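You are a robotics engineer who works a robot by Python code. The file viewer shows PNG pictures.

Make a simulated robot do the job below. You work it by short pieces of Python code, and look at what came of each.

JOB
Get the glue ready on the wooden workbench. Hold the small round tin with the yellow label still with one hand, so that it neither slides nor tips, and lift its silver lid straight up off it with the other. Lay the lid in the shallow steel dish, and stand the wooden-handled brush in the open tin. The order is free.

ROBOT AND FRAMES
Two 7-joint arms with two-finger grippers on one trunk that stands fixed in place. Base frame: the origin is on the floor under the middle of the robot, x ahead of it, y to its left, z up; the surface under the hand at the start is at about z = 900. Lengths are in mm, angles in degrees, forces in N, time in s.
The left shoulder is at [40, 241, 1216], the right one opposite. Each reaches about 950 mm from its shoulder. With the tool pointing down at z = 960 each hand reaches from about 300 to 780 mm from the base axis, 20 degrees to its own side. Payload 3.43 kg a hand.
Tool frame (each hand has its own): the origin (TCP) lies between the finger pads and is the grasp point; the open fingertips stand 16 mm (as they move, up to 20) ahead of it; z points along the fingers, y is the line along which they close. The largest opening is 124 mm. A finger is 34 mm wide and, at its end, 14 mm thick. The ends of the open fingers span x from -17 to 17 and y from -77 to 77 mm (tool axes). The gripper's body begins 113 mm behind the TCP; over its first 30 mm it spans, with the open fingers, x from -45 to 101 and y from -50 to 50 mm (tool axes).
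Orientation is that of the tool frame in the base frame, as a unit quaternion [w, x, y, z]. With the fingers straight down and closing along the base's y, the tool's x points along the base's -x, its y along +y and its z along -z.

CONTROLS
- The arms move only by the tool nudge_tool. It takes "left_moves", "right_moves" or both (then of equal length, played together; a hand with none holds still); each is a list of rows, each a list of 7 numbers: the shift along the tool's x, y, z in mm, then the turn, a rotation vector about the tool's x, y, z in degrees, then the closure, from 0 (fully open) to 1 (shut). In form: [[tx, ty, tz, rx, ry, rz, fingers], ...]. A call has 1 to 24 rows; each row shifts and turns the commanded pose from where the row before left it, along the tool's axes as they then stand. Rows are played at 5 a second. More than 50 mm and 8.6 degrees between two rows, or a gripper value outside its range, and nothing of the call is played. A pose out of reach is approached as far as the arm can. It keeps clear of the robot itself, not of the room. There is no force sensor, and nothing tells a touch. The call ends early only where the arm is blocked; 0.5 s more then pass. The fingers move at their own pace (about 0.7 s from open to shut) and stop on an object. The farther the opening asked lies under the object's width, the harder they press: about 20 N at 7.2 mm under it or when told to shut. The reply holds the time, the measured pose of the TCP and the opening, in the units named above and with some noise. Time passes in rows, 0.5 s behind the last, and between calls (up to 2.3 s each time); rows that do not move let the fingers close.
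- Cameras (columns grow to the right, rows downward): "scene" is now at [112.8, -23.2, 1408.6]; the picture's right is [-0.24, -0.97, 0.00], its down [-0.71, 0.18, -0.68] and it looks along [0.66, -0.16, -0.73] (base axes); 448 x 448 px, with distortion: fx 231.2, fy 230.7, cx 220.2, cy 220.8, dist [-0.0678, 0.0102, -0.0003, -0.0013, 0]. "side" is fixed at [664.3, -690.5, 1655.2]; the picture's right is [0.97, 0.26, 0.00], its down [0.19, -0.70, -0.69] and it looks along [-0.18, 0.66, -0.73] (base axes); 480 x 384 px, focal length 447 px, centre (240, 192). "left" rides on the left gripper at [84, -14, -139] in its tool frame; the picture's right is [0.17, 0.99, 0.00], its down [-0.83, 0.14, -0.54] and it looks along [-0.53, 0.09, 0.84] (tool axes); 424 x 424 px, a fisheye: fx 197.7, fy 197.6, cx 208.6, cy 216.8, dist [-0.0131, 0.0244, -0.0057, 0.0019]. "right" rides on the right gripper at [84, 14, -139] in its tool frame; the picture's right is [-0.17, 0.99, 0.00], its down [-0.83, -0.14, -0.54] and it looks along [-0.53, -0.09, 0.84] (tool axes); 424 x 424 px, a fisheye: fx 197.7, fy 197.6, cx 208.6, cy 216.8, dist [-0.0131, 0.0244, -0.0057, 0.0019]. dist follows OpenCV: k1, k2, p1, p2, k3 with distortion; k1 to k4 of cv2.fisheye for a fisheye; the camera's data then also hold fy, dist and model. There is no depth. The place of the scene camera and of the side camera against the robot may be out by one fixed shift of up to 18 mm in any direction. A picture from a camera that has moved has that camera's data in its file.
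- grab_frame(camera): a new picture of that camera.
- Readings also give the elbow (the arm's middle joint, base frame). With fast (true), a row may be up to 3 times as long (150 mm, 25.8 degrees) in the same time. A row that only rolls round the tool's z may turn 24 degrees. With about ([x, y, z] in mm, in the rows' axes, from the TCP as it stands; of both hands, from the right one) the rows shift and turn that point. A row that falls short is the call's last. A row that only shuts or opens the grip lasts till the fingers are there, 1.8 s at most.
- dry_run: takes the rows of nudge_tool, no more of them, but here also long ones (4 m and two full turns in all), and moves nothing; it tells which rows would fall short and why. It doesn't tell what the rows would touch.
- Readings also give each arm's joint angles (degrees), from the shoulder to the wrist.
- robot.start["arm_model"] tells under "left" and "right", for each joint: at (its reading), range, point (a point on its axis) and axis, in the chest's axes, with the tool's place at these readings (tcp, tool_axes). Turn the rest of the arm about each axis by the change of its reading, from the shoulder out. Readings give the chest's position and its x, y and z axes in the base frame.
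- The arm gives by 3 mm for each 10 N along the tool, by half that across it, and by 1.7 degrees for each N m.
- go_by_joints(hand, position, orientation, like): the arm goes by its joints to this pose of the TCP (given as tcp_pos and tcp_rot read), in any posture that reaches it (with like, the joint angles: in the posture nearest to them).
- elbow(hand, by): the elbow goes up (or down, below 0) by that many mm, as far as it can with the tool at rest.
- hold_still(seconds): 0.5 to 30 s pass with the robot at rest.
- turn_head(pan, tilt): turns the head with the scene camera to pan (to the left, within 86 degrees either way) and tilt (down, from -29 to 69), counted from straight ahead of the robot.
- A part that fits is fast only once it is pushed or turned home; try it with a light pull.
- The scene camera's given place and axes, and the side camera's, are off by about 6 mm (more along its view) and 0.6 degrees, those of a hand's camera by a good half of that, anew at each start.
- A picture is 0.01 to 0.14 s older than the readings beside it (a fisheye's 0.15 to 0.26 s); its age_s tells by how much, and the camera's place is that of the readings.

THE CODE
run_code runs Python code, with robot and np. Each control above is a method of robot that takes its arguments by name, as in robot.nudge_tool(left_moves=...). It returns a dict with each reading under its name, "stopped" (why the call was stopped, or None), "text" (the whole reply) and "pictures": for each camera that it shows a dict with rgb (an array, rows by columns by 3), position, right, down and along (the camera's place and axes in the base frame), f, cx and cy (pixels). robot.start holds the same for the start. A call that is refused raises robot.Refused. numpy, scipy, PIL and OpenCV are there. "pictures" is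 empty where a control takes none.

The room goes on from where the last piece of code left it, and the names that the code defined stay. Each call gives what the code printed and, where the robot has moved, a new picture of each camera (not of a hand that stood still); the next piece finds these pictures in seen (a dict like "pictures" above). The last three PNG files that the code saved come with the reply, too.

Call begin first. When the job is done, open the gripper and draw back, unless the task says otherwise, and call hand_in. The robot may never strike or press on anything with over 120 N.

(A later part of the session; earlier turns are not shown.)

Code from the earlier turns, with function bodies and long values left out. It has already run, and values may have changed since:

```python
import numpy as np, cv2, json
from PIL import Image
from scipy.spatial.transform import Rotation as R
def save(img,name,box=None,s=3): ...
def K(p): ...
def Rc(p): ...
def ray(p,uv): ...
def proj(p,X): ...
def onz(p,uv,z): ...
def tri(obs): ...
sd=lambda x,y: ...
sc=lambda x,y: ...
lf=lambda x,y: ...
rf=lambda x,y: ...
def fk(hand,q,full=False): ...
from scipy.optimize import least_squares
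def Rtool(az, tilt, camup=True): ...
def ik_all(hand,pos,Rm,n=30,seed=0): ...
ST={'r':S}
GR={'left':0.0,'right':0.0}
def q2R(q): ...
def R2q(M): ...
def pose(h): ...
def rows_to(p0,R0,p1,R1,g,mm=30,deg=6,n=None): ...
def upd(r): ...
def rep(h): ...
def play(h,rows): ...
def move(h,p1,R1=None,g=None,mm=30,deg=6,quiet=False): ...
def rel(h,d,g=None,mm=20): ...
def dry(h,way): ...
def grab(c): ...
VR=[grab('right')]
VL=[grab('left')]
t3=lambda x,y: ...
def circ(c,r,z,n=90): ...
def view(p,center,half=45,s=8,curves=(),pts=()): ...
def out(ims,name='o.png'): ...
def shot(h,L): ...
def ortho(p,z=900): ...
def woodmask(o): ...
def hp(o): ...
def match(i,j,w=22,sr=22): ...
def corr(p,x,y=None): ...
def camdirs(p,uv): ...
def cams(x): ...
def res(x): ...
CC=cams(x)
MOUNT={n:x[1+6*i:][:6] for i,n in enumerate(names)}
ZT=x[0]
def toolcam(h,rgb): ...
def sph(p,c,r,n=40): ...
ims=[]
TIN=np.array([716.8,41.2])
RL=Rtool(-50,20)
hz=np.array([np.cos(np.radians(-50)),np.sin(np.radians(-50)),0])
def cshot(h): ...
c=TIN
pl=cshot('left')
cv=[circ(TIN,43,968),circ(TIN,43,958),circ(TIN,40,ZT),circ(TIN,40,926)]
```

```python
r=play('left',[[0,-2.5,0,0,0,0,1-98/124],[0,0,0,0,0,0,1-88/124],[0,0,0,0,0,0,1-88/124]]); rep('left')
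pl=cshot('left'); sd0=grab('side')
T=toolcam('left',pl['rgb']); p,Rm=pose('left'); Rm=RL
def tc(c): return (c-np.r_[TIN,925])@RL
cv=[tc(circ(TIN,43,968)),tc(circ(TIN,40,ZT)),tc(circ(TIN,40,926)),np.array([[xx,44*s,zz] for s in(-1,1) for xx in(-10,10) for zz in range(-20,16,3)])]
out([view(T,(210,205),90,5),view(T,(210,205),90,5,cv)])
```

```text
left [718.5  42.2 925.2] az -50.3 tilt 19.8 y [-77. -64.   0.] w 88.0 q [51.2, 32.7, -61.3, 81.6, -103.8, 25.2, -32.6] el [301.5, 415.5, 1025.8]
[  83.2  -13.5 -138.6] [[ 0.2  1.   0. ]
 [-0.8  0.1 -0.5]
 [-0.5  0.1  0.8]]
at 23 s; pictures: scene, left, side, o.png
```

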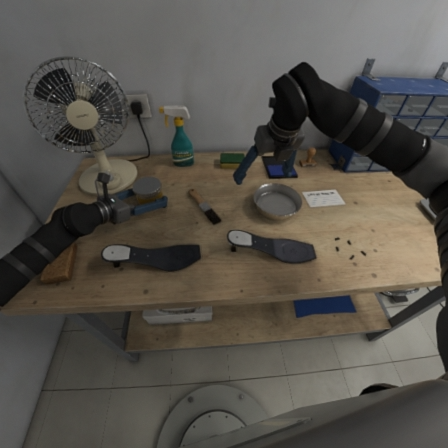

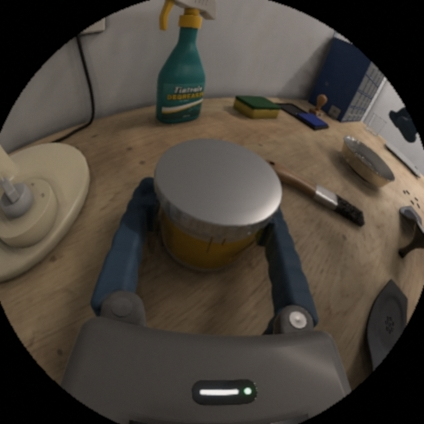

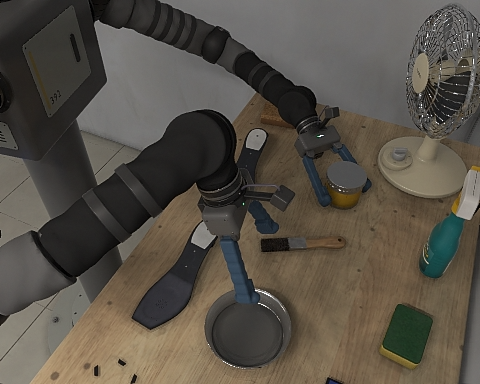

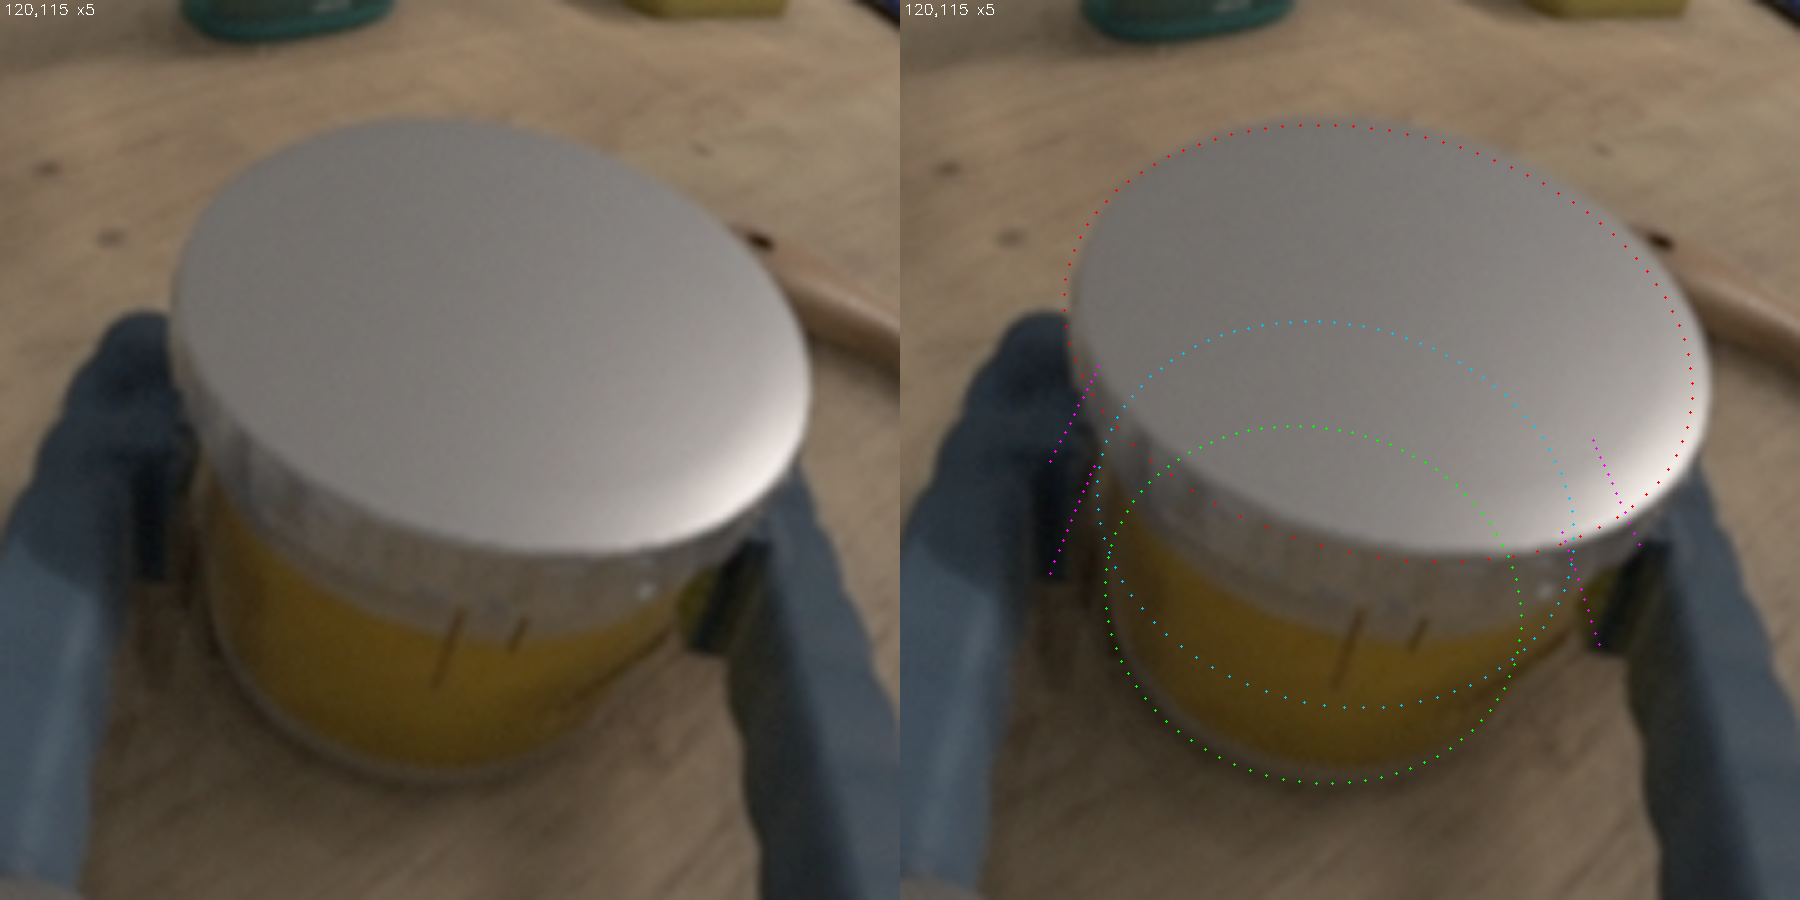

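```python
r=play('left',[[0,0.5,0,0,0,0,1-88/124],[0,0,0,0,0,0,1-83/124],[0,0,0,0,0,0,1-79/124],[0,0,0,0,0,0,1-74/124],[0,0,0,0,0,0,1-64/124],[0,0,0,0,0,0,1],[0,0,0,0,0,0,1]]); rep('left')
pl=cshot('left'); sd1=grab('side')
SD=lambda p:corr(p,MOUNT['side'])
cv=[circ(TIN,43,968),circ(TIN,40,ZT)]
out([view(SD(sd0),(*TIN,935),40,7,cv),view(SD(sd1),(*TIN,935),40,7,cv),view(pl,(210,205),70,4,cv)])
RR=Rtool(40,65)
dry('right',[(np.r_[TIN,1040],RR),(np.r_[TIN,970],RR)])
```

```text
left [716.8  41.9 926.6] az -50.2 tilt 19.7 y [-77. -64.   0.] w 79.4 q [51.2, 32.7, -61.4, 81.8, -104.2, 25.2, -32.1] el [301.5, 415.5, 1025.8]
every row is in reach
at 25 s; pictures: scene, left, side, o.png
```

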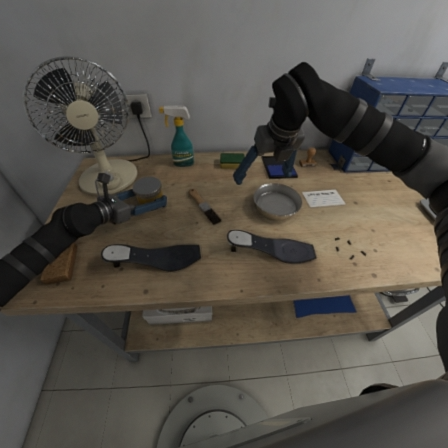

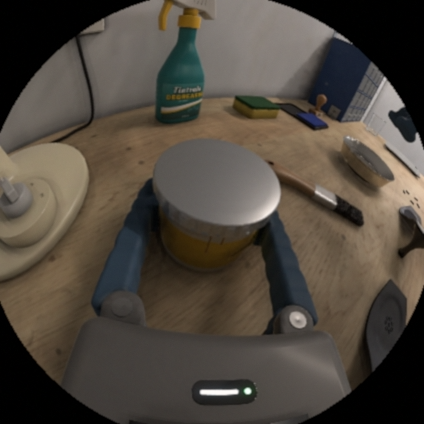

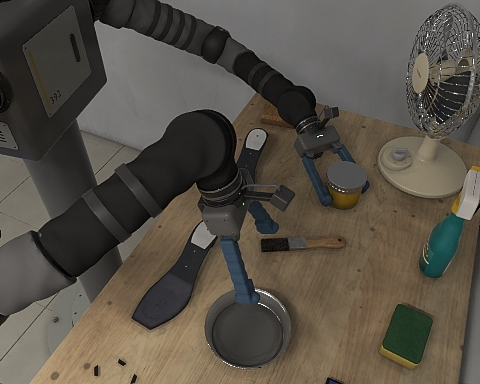

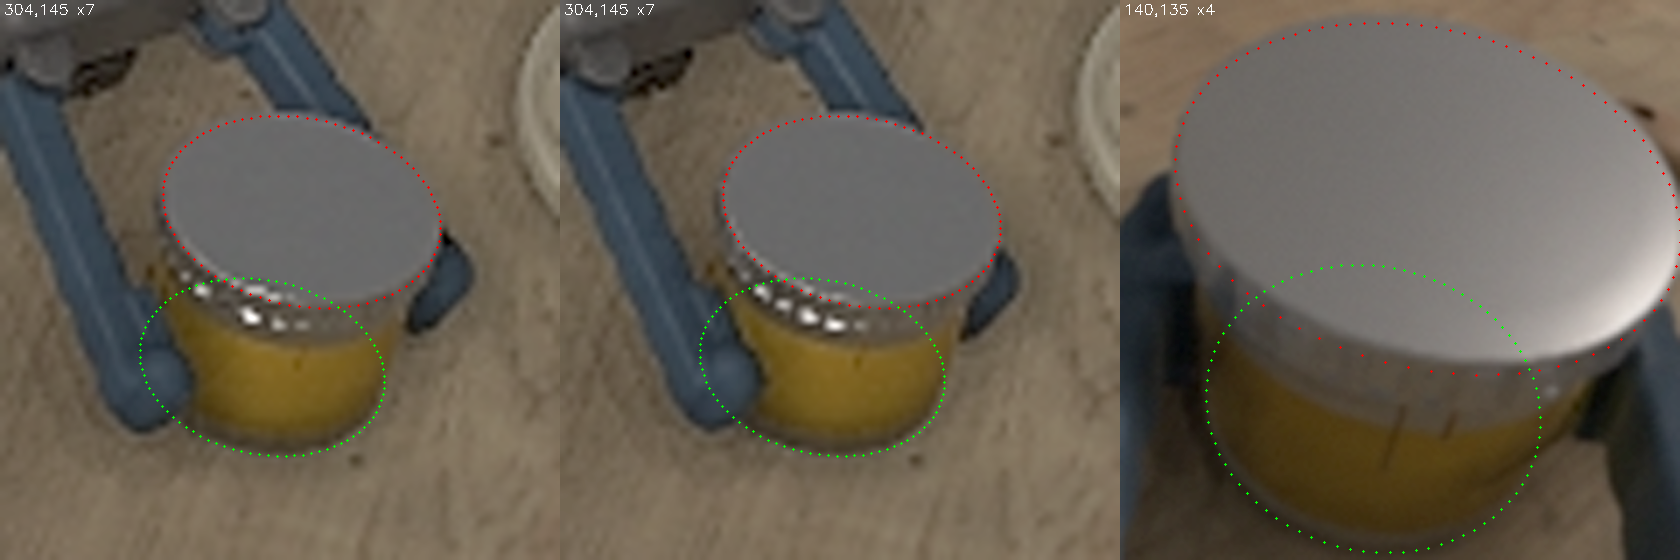

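```python
RR=Rtool(40,70)
GP=np.r_[TIN,963]-10*RR[:,2]
print(GP)
dry('right',[(GP-110*RR[:,2]+[0,-60,0],RR),(GP-70*RR[:,2],RR),(GP,RR),(GP+[0,0,40],RR)])
move('right',GP-100*RR[:,2]+[20,-70,0],RR,g=1-106/124,mm=30)
move('right',GP-55*RR[:,2],RR,mm=15)
pr=cshot('right')
cv=[circ(TIN,43,968)]
out([view(pr,(210,205),110,4,cv),view(SD(grab('side')),(*TIN,1000),55,8,cv)])
```

```text
[714.2  39.  972.4]
every row is in reach
right [ 708.4  -51.8 1065.9] az 39.7 tilt 69.8 y [ 64. -77.   0.] w 105.8 q [87.3, 16.5, -70.2, 64.9, -135.8, 104.1, -26.5] el [401.3, -316.3, 1207.4]
right [ 698.6   25.8 1024.2] az 39.3 tilt 69.9 y [ 64. -77.   0.] w 105.8 q [84.4, 7.9, -71.8, 61.6, -138.2, 99.6, -19.3] el [405.6, -263.0, 1184.5]
at 29 s; pictures: scene, right, side, o.png
```

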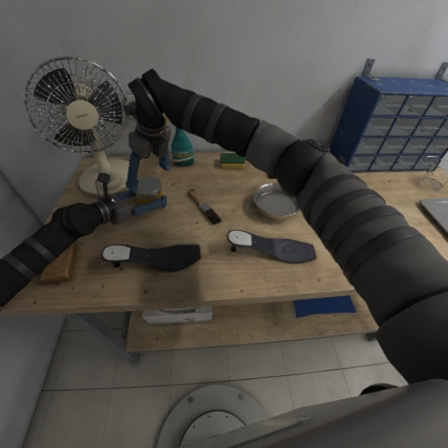

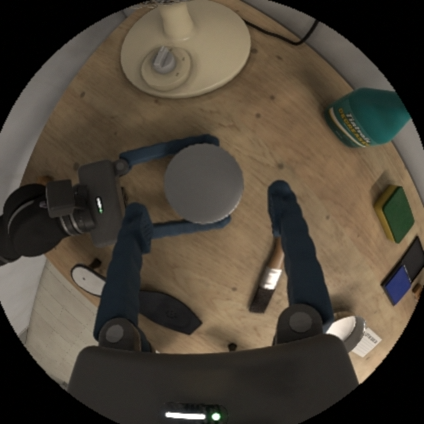

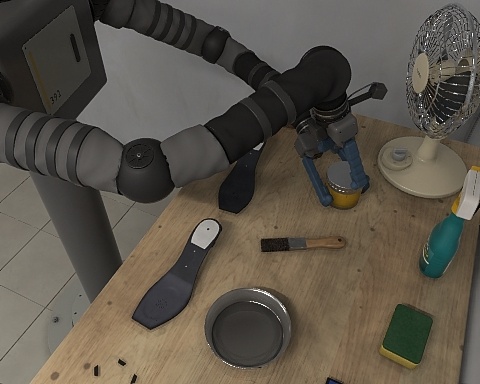

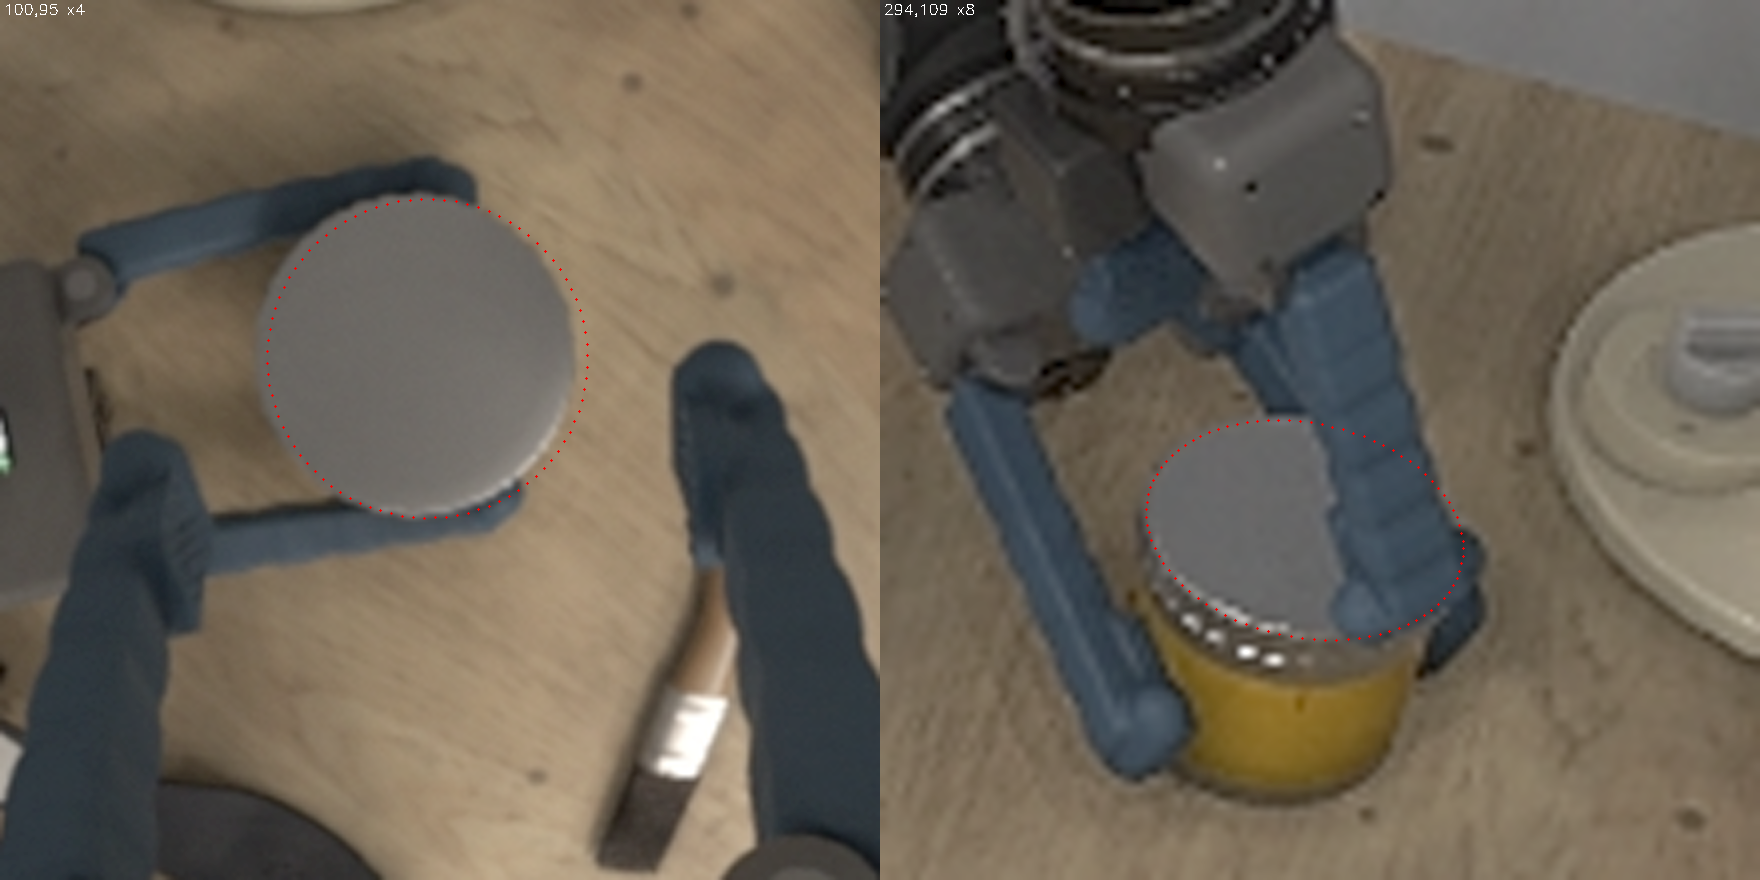

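```python
move('right',GP-20*RR[:,2]-1.5*RR[:,1],RR,mm=12)
r=play('right',[[0,0,10,0,0,0,GR['right']]]*2); rep('right')
pr=cshot('right'); pl=cshot('left')
T=toolcam('right',pr['rgb'])
def tcr(c,G=GP,Rm=RR): return (c-G)@Rm
w=ST['r']['right_gripper_width']/2
cv=[tcr(circ(TIN,43,968.5)),np.array([[xx,w*s,zz] for s in(-1,1) for xx in(-10,10) for zz in range(-20,16,3)])]
out([view(T,(210,215),100,4,cv),view(pl,(210,190),100,4,[circ(TIN,43,968.5),circ(TIN,43,958)])])
print(np.mean([ (cshot('right')['tcp'][0]) for i in range(5)],0),GP)
```

```text
right [708.6  35.2 990. ] az 41.3 tilt 70.1 y [ 65. -76.  -1.] w 105.8 q [82.0, 5.2, -72.1, 56.3, -137.8, 95.8, -20.8] el [405.1, -248.6, 1175.1]
right [714.7  41.7 972.2] az 41.3 tilt 70.1 y [ 65. -76.  -1.] w 105.8 q [80.1, 3.2, -70.4, 52.9, -139.9, 94.6, -22.3] el [405.0, -233.3, 1161.7]
[  83.3   13.7 -139.3] [[-0.2  1.   0. ]
 [-0.8 -0.1 -0.5]
 [-0.5 -0.1  0.8]]
[714.7  41.7 972.2] [714.2  39.  972.4]
at 31 s; pictures: scene, right, side, o.png
```

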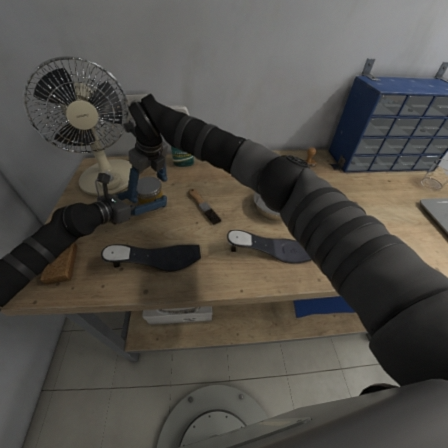

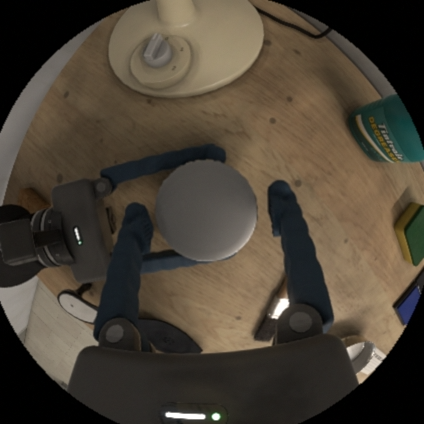

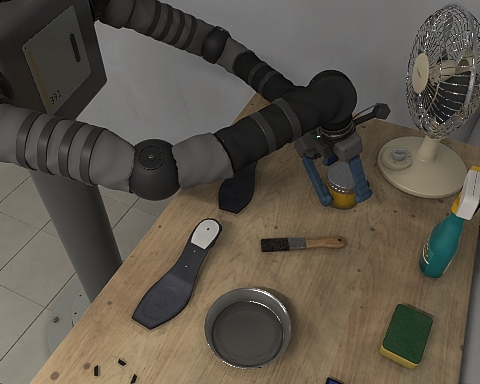

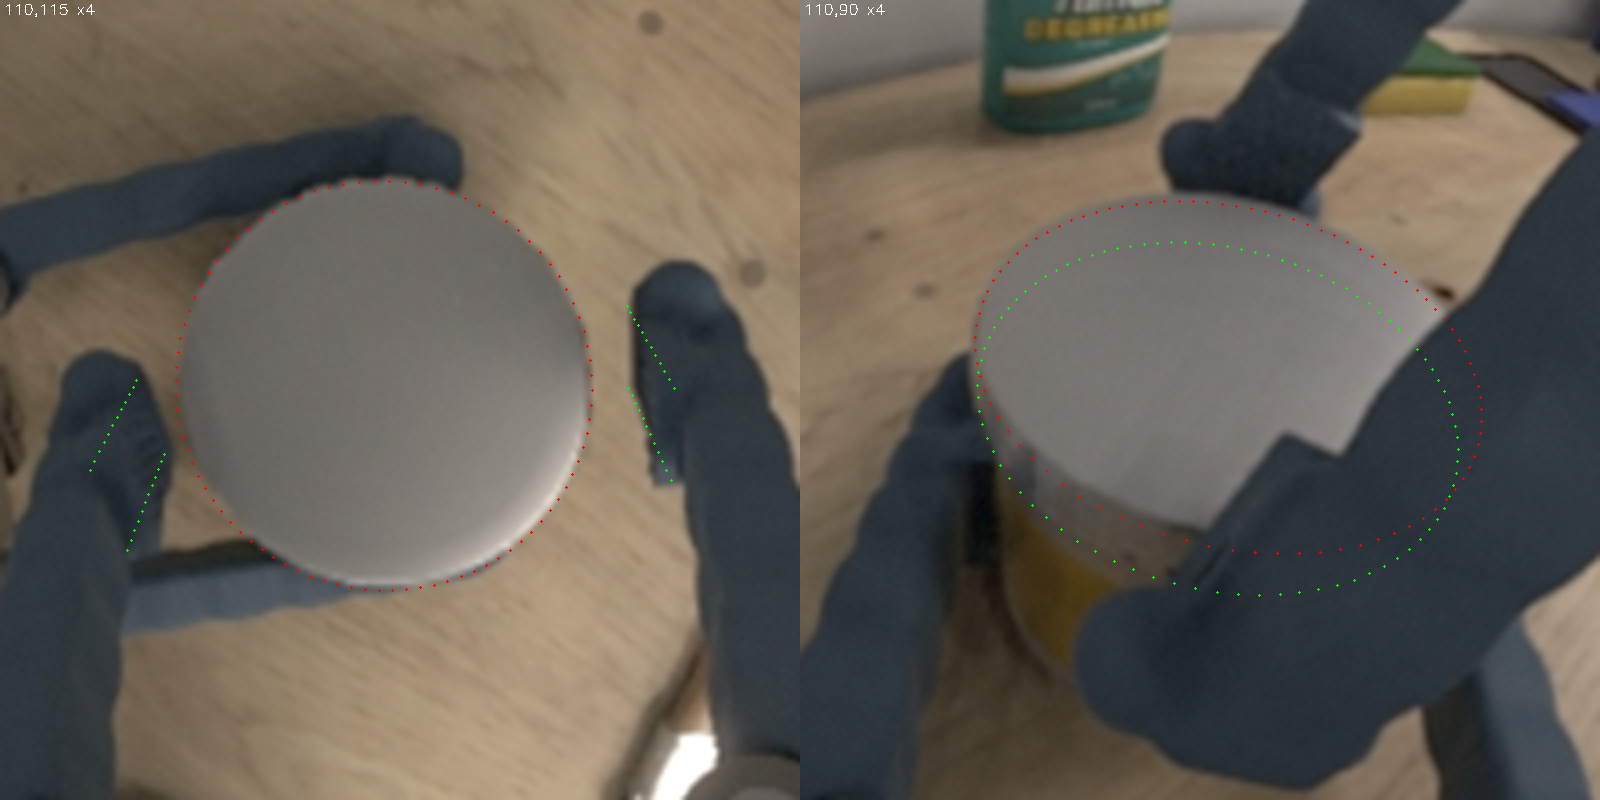

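```python
r=play('right',[[0,-0.9,0,0,0,0,GR['right']],[0,0,0,0,0,0,1-94/124],[0,0,0,0,0,0,1-94/124]]); rep('right')
pl=cshot('left'); s=SD(grab('side'))
p,Rm=pose('right');w=47
def fingers(cam,p,Rm,w):
    cv=[np.vstack([sph(cam,p+Rm@[xx,(w+7)*s_,12],7.5) for xx in(-10,10) for s_ in(-1,1)]),p+np.array([[xx,w*s_,zz] for s_ in(-1,1) for xx in(-12,12) for zz in range(-16,17,2)])@Rm.T]
    return cv
out([view(pl,(215,200),100,4,fingers(pl,p,Rm,w)+[circ(TIN,43,958)]),view(s,(*TIN,960),40,10,fingers(s,p,Rm,w)+[circ(TIN,43,958)])])
```

```text
right [714.7  41.8 972. ] az 41.3 tilt 70.1 y [ 65. -76.  -1.] w 93.9 q [80.0, 3.2, -70.4, 52.9, -139.9, 94.6, -22.2] el [405.0, -233.3, 1161.7]
at 32 s; pictures: scene, right, side, o.png
```

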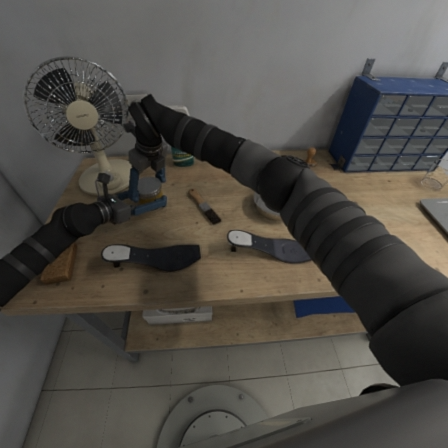

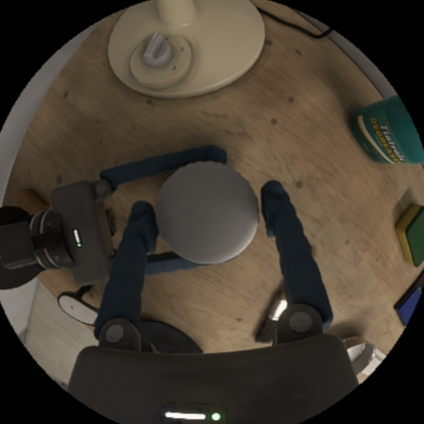

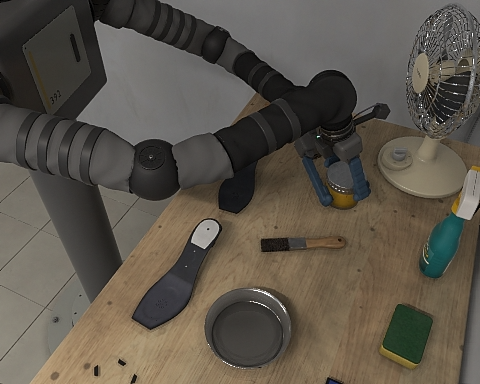

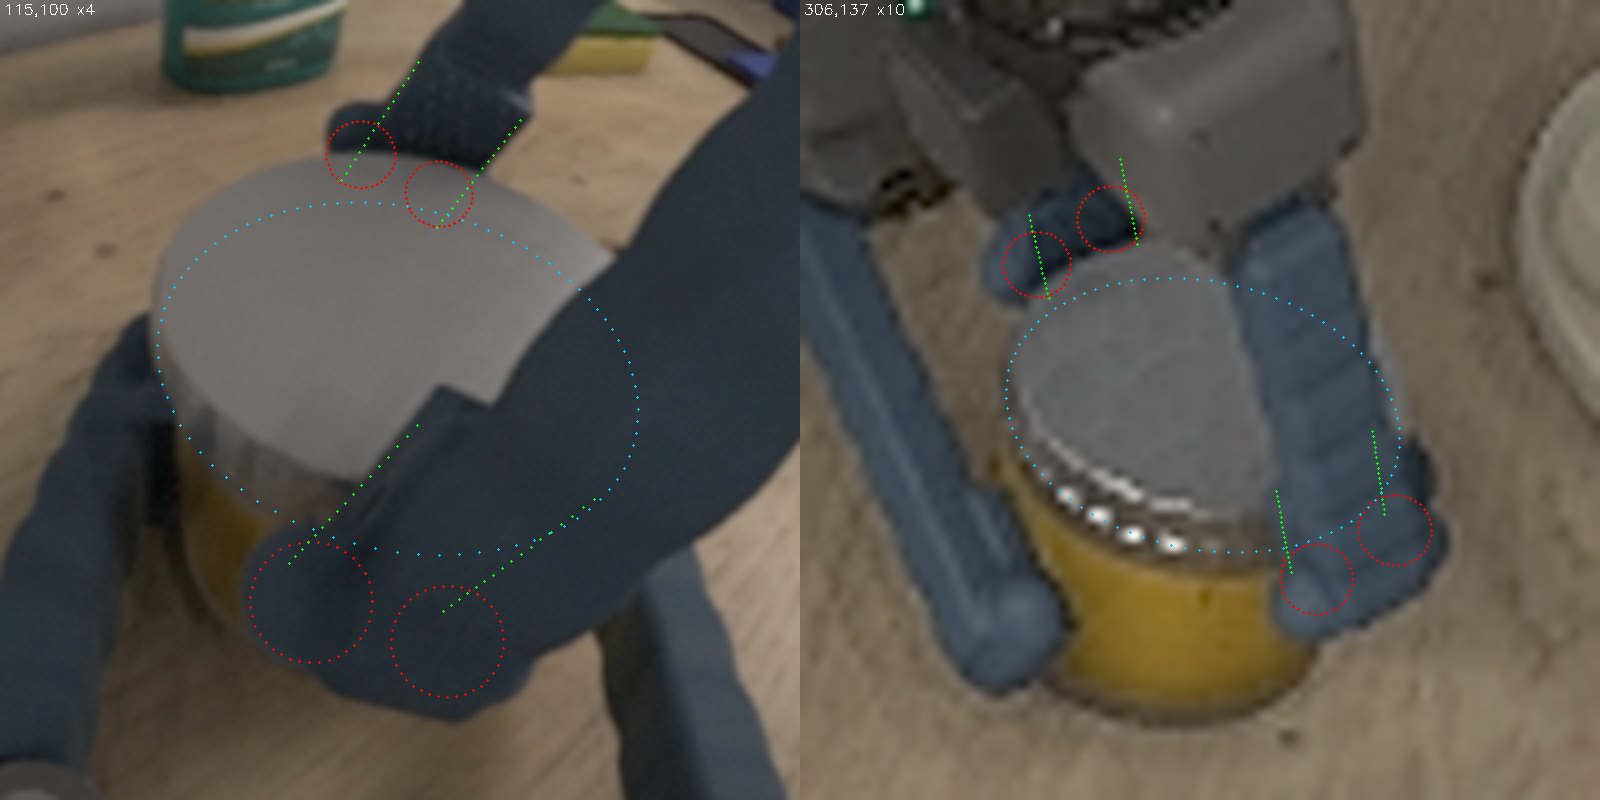

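```python
pl0=pl
rel('left',(0,0,-1.8))
r=play('right',[[0,0,0,0,0,0,1-w_/124] for w_ in (89,85,80,72)]+[[0,0,0,0,0,0,1]]*2); rep('right');rep('left')
pl=cshot('left'); s=SD(grab('side')); pr=cshot('right')
out([view(pl,(215,200),100,3),view(s,(*TIN,950),37,8,[circ(TIN,43,968),circ(TIN,40,ZT)])[:592,:592].repeat(1,0) if False else view(s,(*TIN,950),30,10,[circ(TIN,43,968),circ(TIN,40,ZT)]),view(pr,(210,215),100,3)])
```

```text
left [716.9  41.8 926.6] az -50.2 tilt 19.7 y [-77. -64.   0.] w 79.4 q [51.2, 32.7, -61.4, 81.7, -104.0, 25.2, -32.3] el [301.5, 415.5, 1025.8]
right [713.9  42.7 971.9] az 41.3 tilt 70.1 y [ 65. -76.  -1.] w 86.7 q [80.0, 3.2, -70.4, 53.1, -139.9, 94.5, -22.0] el [405.0, -233.3, 1161.7]
left [717.2  42.2 926.6] az -50.3 tilt 19.7 y [-77. -64.   0.] w 79.4 q [51.2, 32.7, -61.3, 81.7, -103.9, 25.2, -32.5] el [301.5, 415.5, 1025.8]
at 35 s; pictures: scene, right, side, o.png
```

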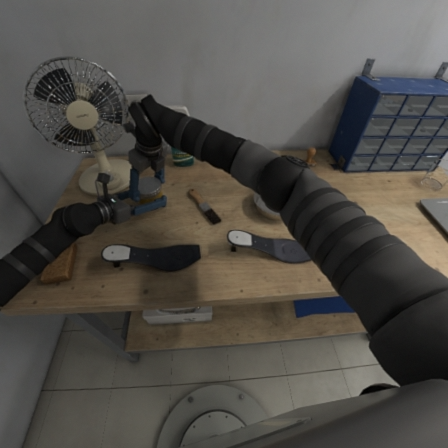

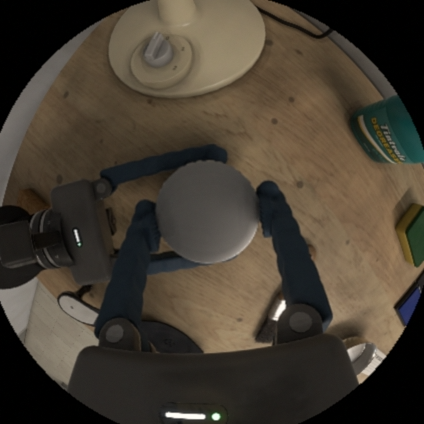

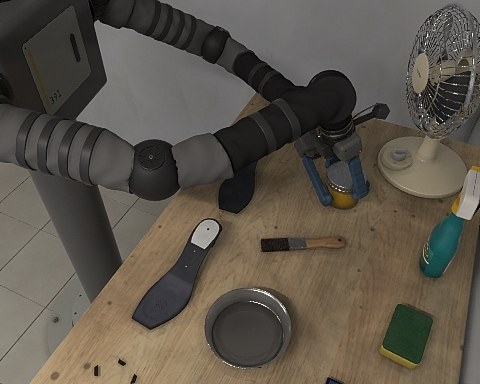

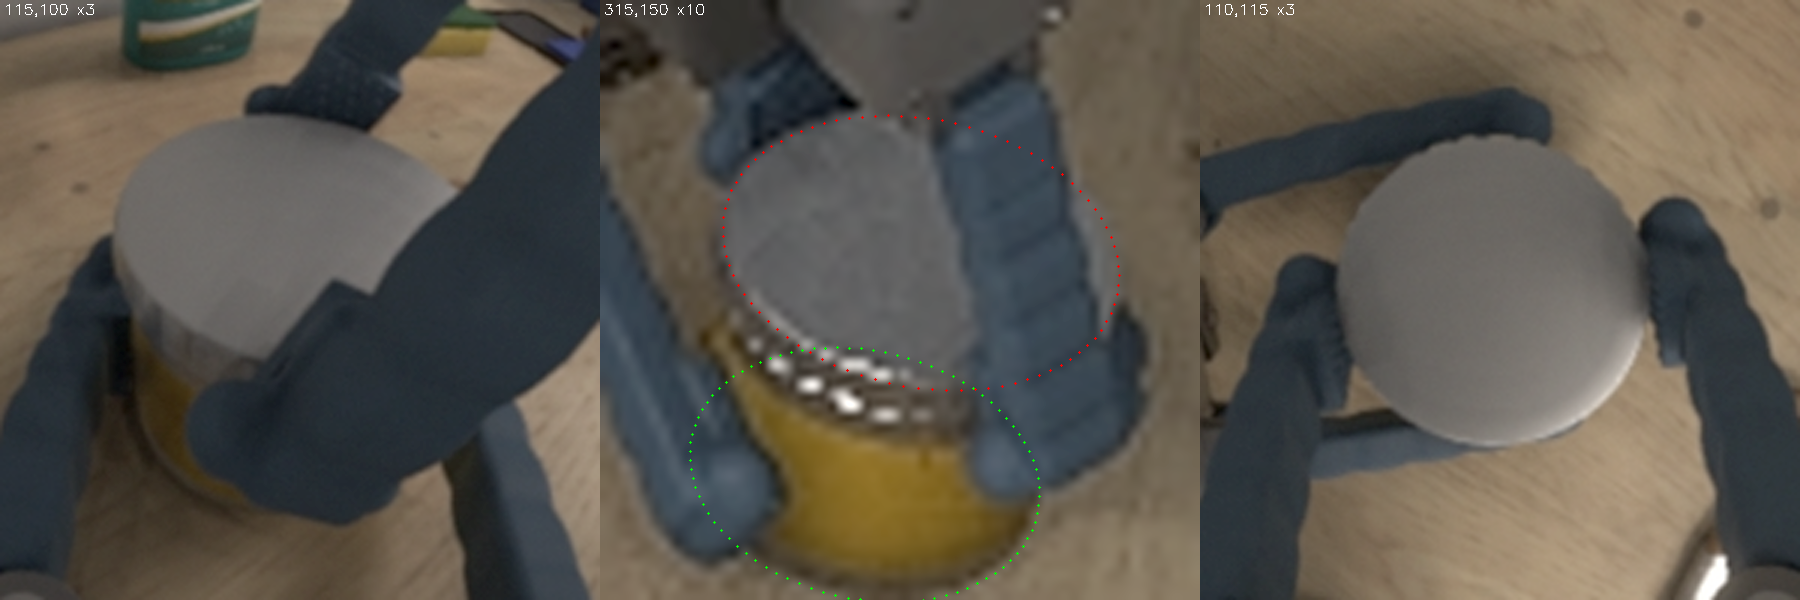

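```python
def look3():
    global pl,s,pr
    pl=cshot('left'); s=SD(grab('side')); pr=cshot('right')
    out([view(pl,(215,190),100,3),view(s,(*TIN,950),30,10,[circ(TIN,43,968),circ(TIN,40,ZT)]),view(pr,(210,215),100,3)])
rel('right',(0,0,4),mm=1); rep('left')
rel('right',(0,0,4),mm=1); rep('left')
look3()
```

```text
right [713.9  42.4 972. ] az 41.3 tilt 70.1 y [ 65. -76.  -1.] w 86.7 q [80.0, 3.3, -70.5, 53.3, -139.9, 94.5, -21.9] el [406.2, -232.3, 1163.3]
left [717.2  41.9 926.7] az -50.2 tilt 19.7 y [-77. -64.   0.] w 79.4 q [51.2, 32.7, -61.4, 81.8, -104.1, 25.1, -32.4] el [301.5, 415.5, 1025.8]
right [713.4  40.5 980.6] az 41.1 tilt 70.0 y [ 65. -76.  -0.] w 86.7 q [80.7, 3.6, -70.5, 53.7, -139.6, 95.3, -22.1] el [402.7, -236.7, 1165.5]
left [717.1  42.2 926.6] az -50.3 tilt 19.7 y [-77. -64.   0.] w 79.4 q [51.1, 32.7, -61.3, 81.7, -103.8, 25.1, -32.6] el [301.5, 415.5, 1025.8]
at 37 s; pictures: scene, right, side, o.png
```

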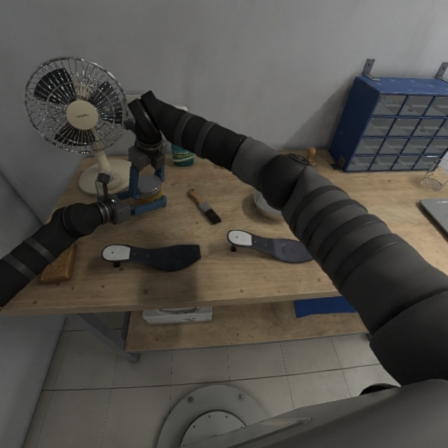

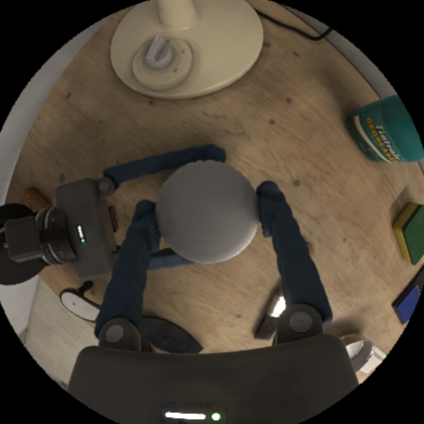

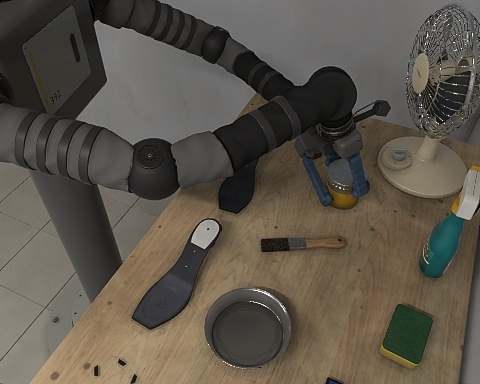

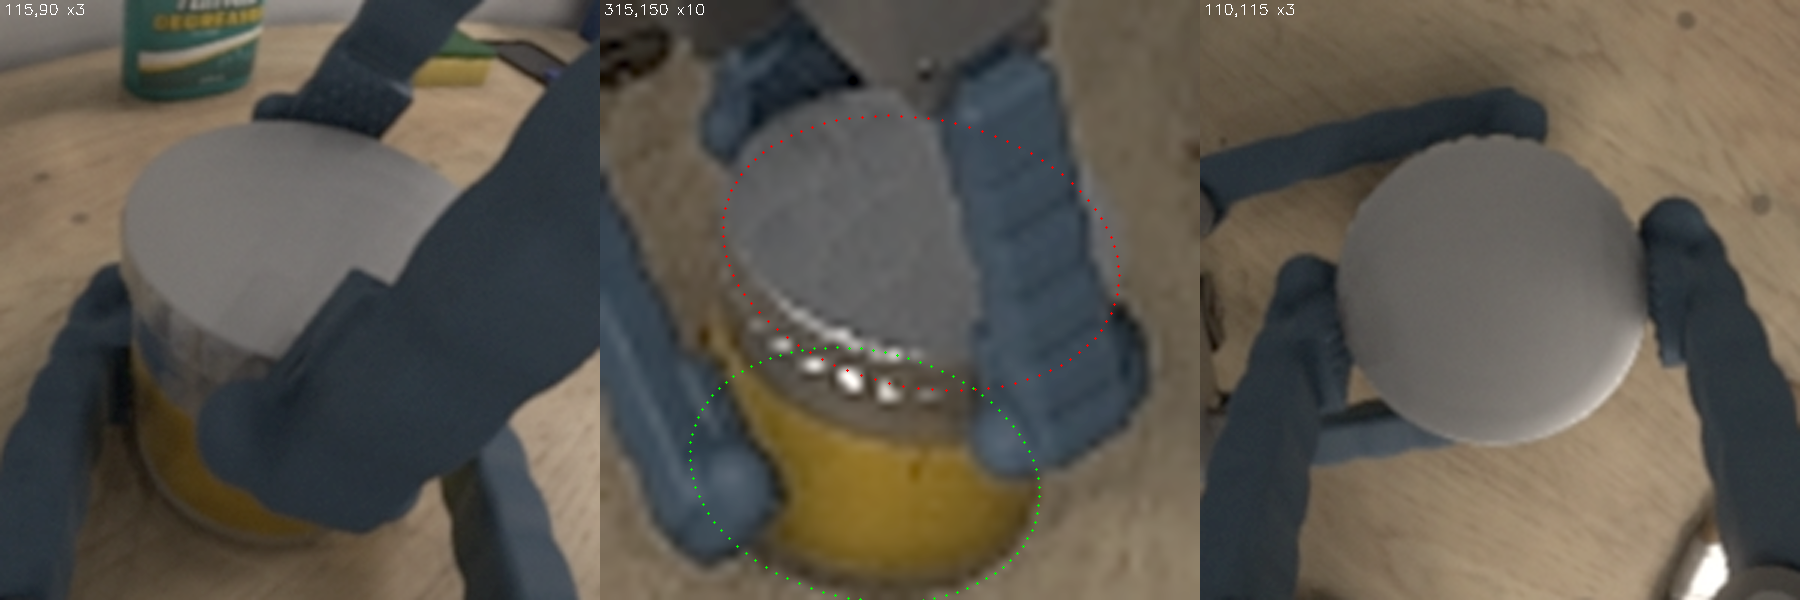

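```python
rel('right',(0,0,12),mm=2)
rel('right',(0,0,25),mm=5); rep('left')
look3()
```

```text
right [714.2  40.4 991.3] az 41.3 tilt 70.1 y [ 65. -76.  -1.] w 86.7 q [81.8, 3.8, -70.6, 53.8, -139.2, 96.3, -22.4] el [402.2, -237.2, 1174.4]
right [ 713.8   41.5 1016.4] az 41.3 tilt 70.1 y [ 65. -76.  -1.] w 86.7 q [84.3, 3.5, -70.8, 53.3, -138.2, 98.2, -23.1] el [409.2, -237.2, 1187.1]
left [717.1  42.2 926.6] az -50.3 tilt 19.7 y [-77. -64.   0.] w 79.4 q [51.1, 32.7, -61.3, 81.7, -103.8, 25.1, -32.6] el [301.5, 415.5, 1025.8]
at 40 s; pictures: scene, right, side, o.png
```

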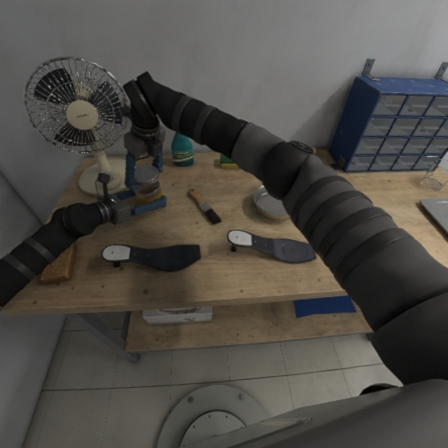

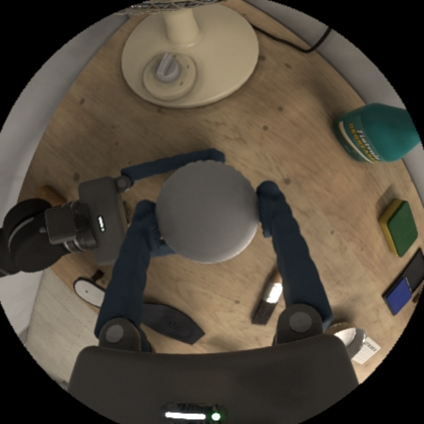

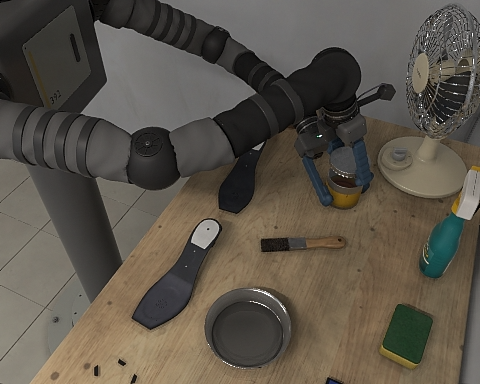

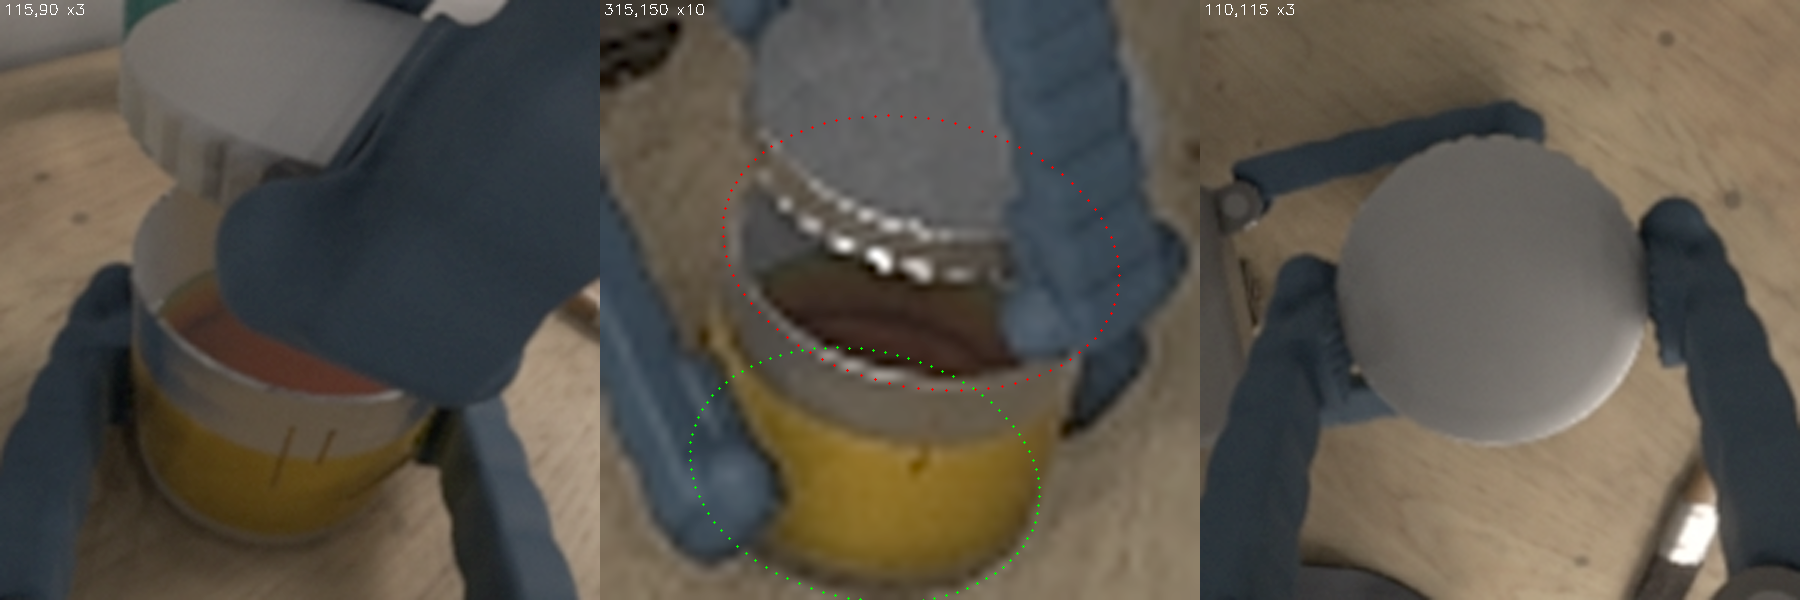

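```python
c,e=tri([(CC[9],sd(272,952)),(CC[10],sc(952,402)),(CC[3],((1658-1272)/1.5-.17,284/1.5-.17))]);print(c,e)
cv=[circ(c,77,c[2]),circ(c,64,ZT+2)]
out([view(CC[3],(c[0],c[1],910),65,4,cv),view(CC[9],(c[0],c[1],910),52,5,cv),view(CC[6],(c[0],c[1],910),32,8,cv)[np.r_[0:512,504:512]]])
```

```text
[ 591.5 -344.9  928. ] [array([-0.2,  0.1]), array([-0.8, -0. ]), array([1.6, 0.5])]
at 40 s; pictures: o.png
```

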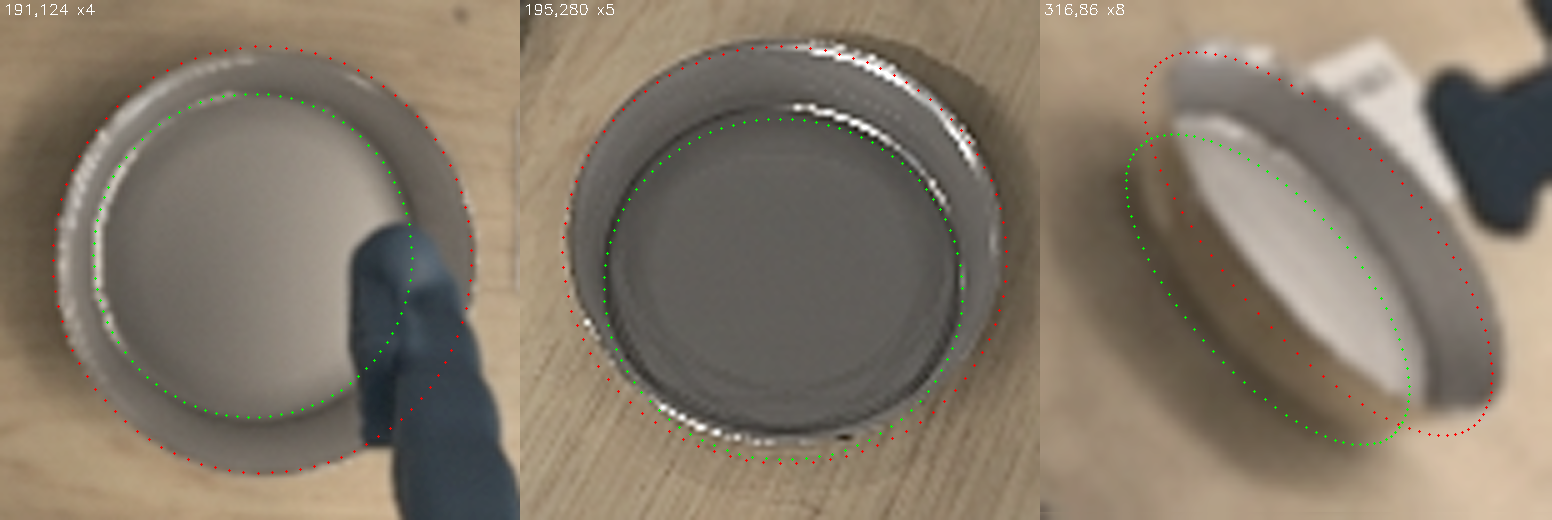

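```python
def px(x0,y0,s,off,pts): return [((x-off+.5)/s-.5+x0,(y+.5)/s-.5+y0) for x,y in pts]
def fitcirc(obs,init):
    def f(v):
        return np.concatenate([np.linalg.norm(np.atleast_2d(onz(p,u,v[2]))[:,:2]-v[:2],axis=1)-v[3] for p,u in obs])
    s=least_squares(f,init); return s.x,s.fun
print(fitcirc([(CC[3],px(191,124,4,0,[(265,47),(58,260),(260,474),(476,255),(120,108),(110,405)])),(CC[9],px(195,280,5,520,[(785,38),(570,240),(785,446),(1001,240),(650,400),(930,392)])),(CC[6],px(316,86,8,1040,[(1170,80),(1215,46),(1502,360),(1470,408),(1290,310),(1400,165)]))],[591,-345,935,75]))
print(fitcirc([(CC[3],px(191,124,4,0,[(255,96),(100,255),(250,416),(385,165)])),(CC[9],px(195,280,5,520,[(785,108),(612,270),(785,433),(957,270),(660,160)])),(CC[6],px(316,86,8,1040,[(1220,125),(1340,210),(1420,350)]))],[591,-345,905,62]))
```

```text
(array([ 591.4, -344.4,  935.1,   74.2]), array([ 1.5,  0. ,  0.6,  2. ,  0.9,  0.7,  1.6, -0.2,  0.6,  0.5,  0.5,
       -0.3, -2.2, -0.3,  0.9, -2.1, -1.6, -3.1]))
(array([ 592. , -343.9,  908.5,   60.9]), array([ 0.3, -0.9, -0. ,  0.6,  0.7,  0.4, -0.7, -0.2, -0.3,  0.7, -1.1,
        0.6]))
at 40 s; pictures: none, as the robot has not moved
```

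```python
DISH=np.array([591.7,-344.2])
move('right',(690,-40,1030),RR,mm=20)
RD=Rtool(20,80)
LIDC=np.array([-2,0,14.2])
move('right',np.r_[DISH,1000]-RD@LIDC,RD,mm=25)
move('right',np.r_[DISH,945]-RD@LIDC,RD,mm=12)
pr=cshot('right'); s=SD(grab('side'))
cv=[circ(DISH,74.5,935),circ(DISH,61,907)]
out([view(pr,(210,215),100,4,cv),view(s,(*DISH,925),57,7,cv)[np.r_[0:798,0:2]]])
```

```text
right [ 689.   -41.4 1029.4] az 40.1 tilt 70.0 y [ 64. -77.  -0.] w 86.7 q [83.6, 18.1, -71.0, 71.3, -136.7, 101.5, -20.8] el [396.5, -328.3, 1185.2]
right [ 591.9 -343.3 1012.4] az 20.1 tilt 80.1 y [ 35. -94.   0.] w 86.7 q [80.9, 55.6, -70.9, 93.4, -134.4, 112.8, -21.0] el [271.1, -528.5, 1188.4]
right [ 592.3 -343.7  960.6] az 19.2 tilt 80.1 y [ 34. -94.   0.] w 86.7 q [74.8, 55.5, -70.6, 93.4, -134.8, 106.4, -17.6] el [267.3, -526.8, 1165.4]
at 46 s; pictures: scene, right, side, o.png
```

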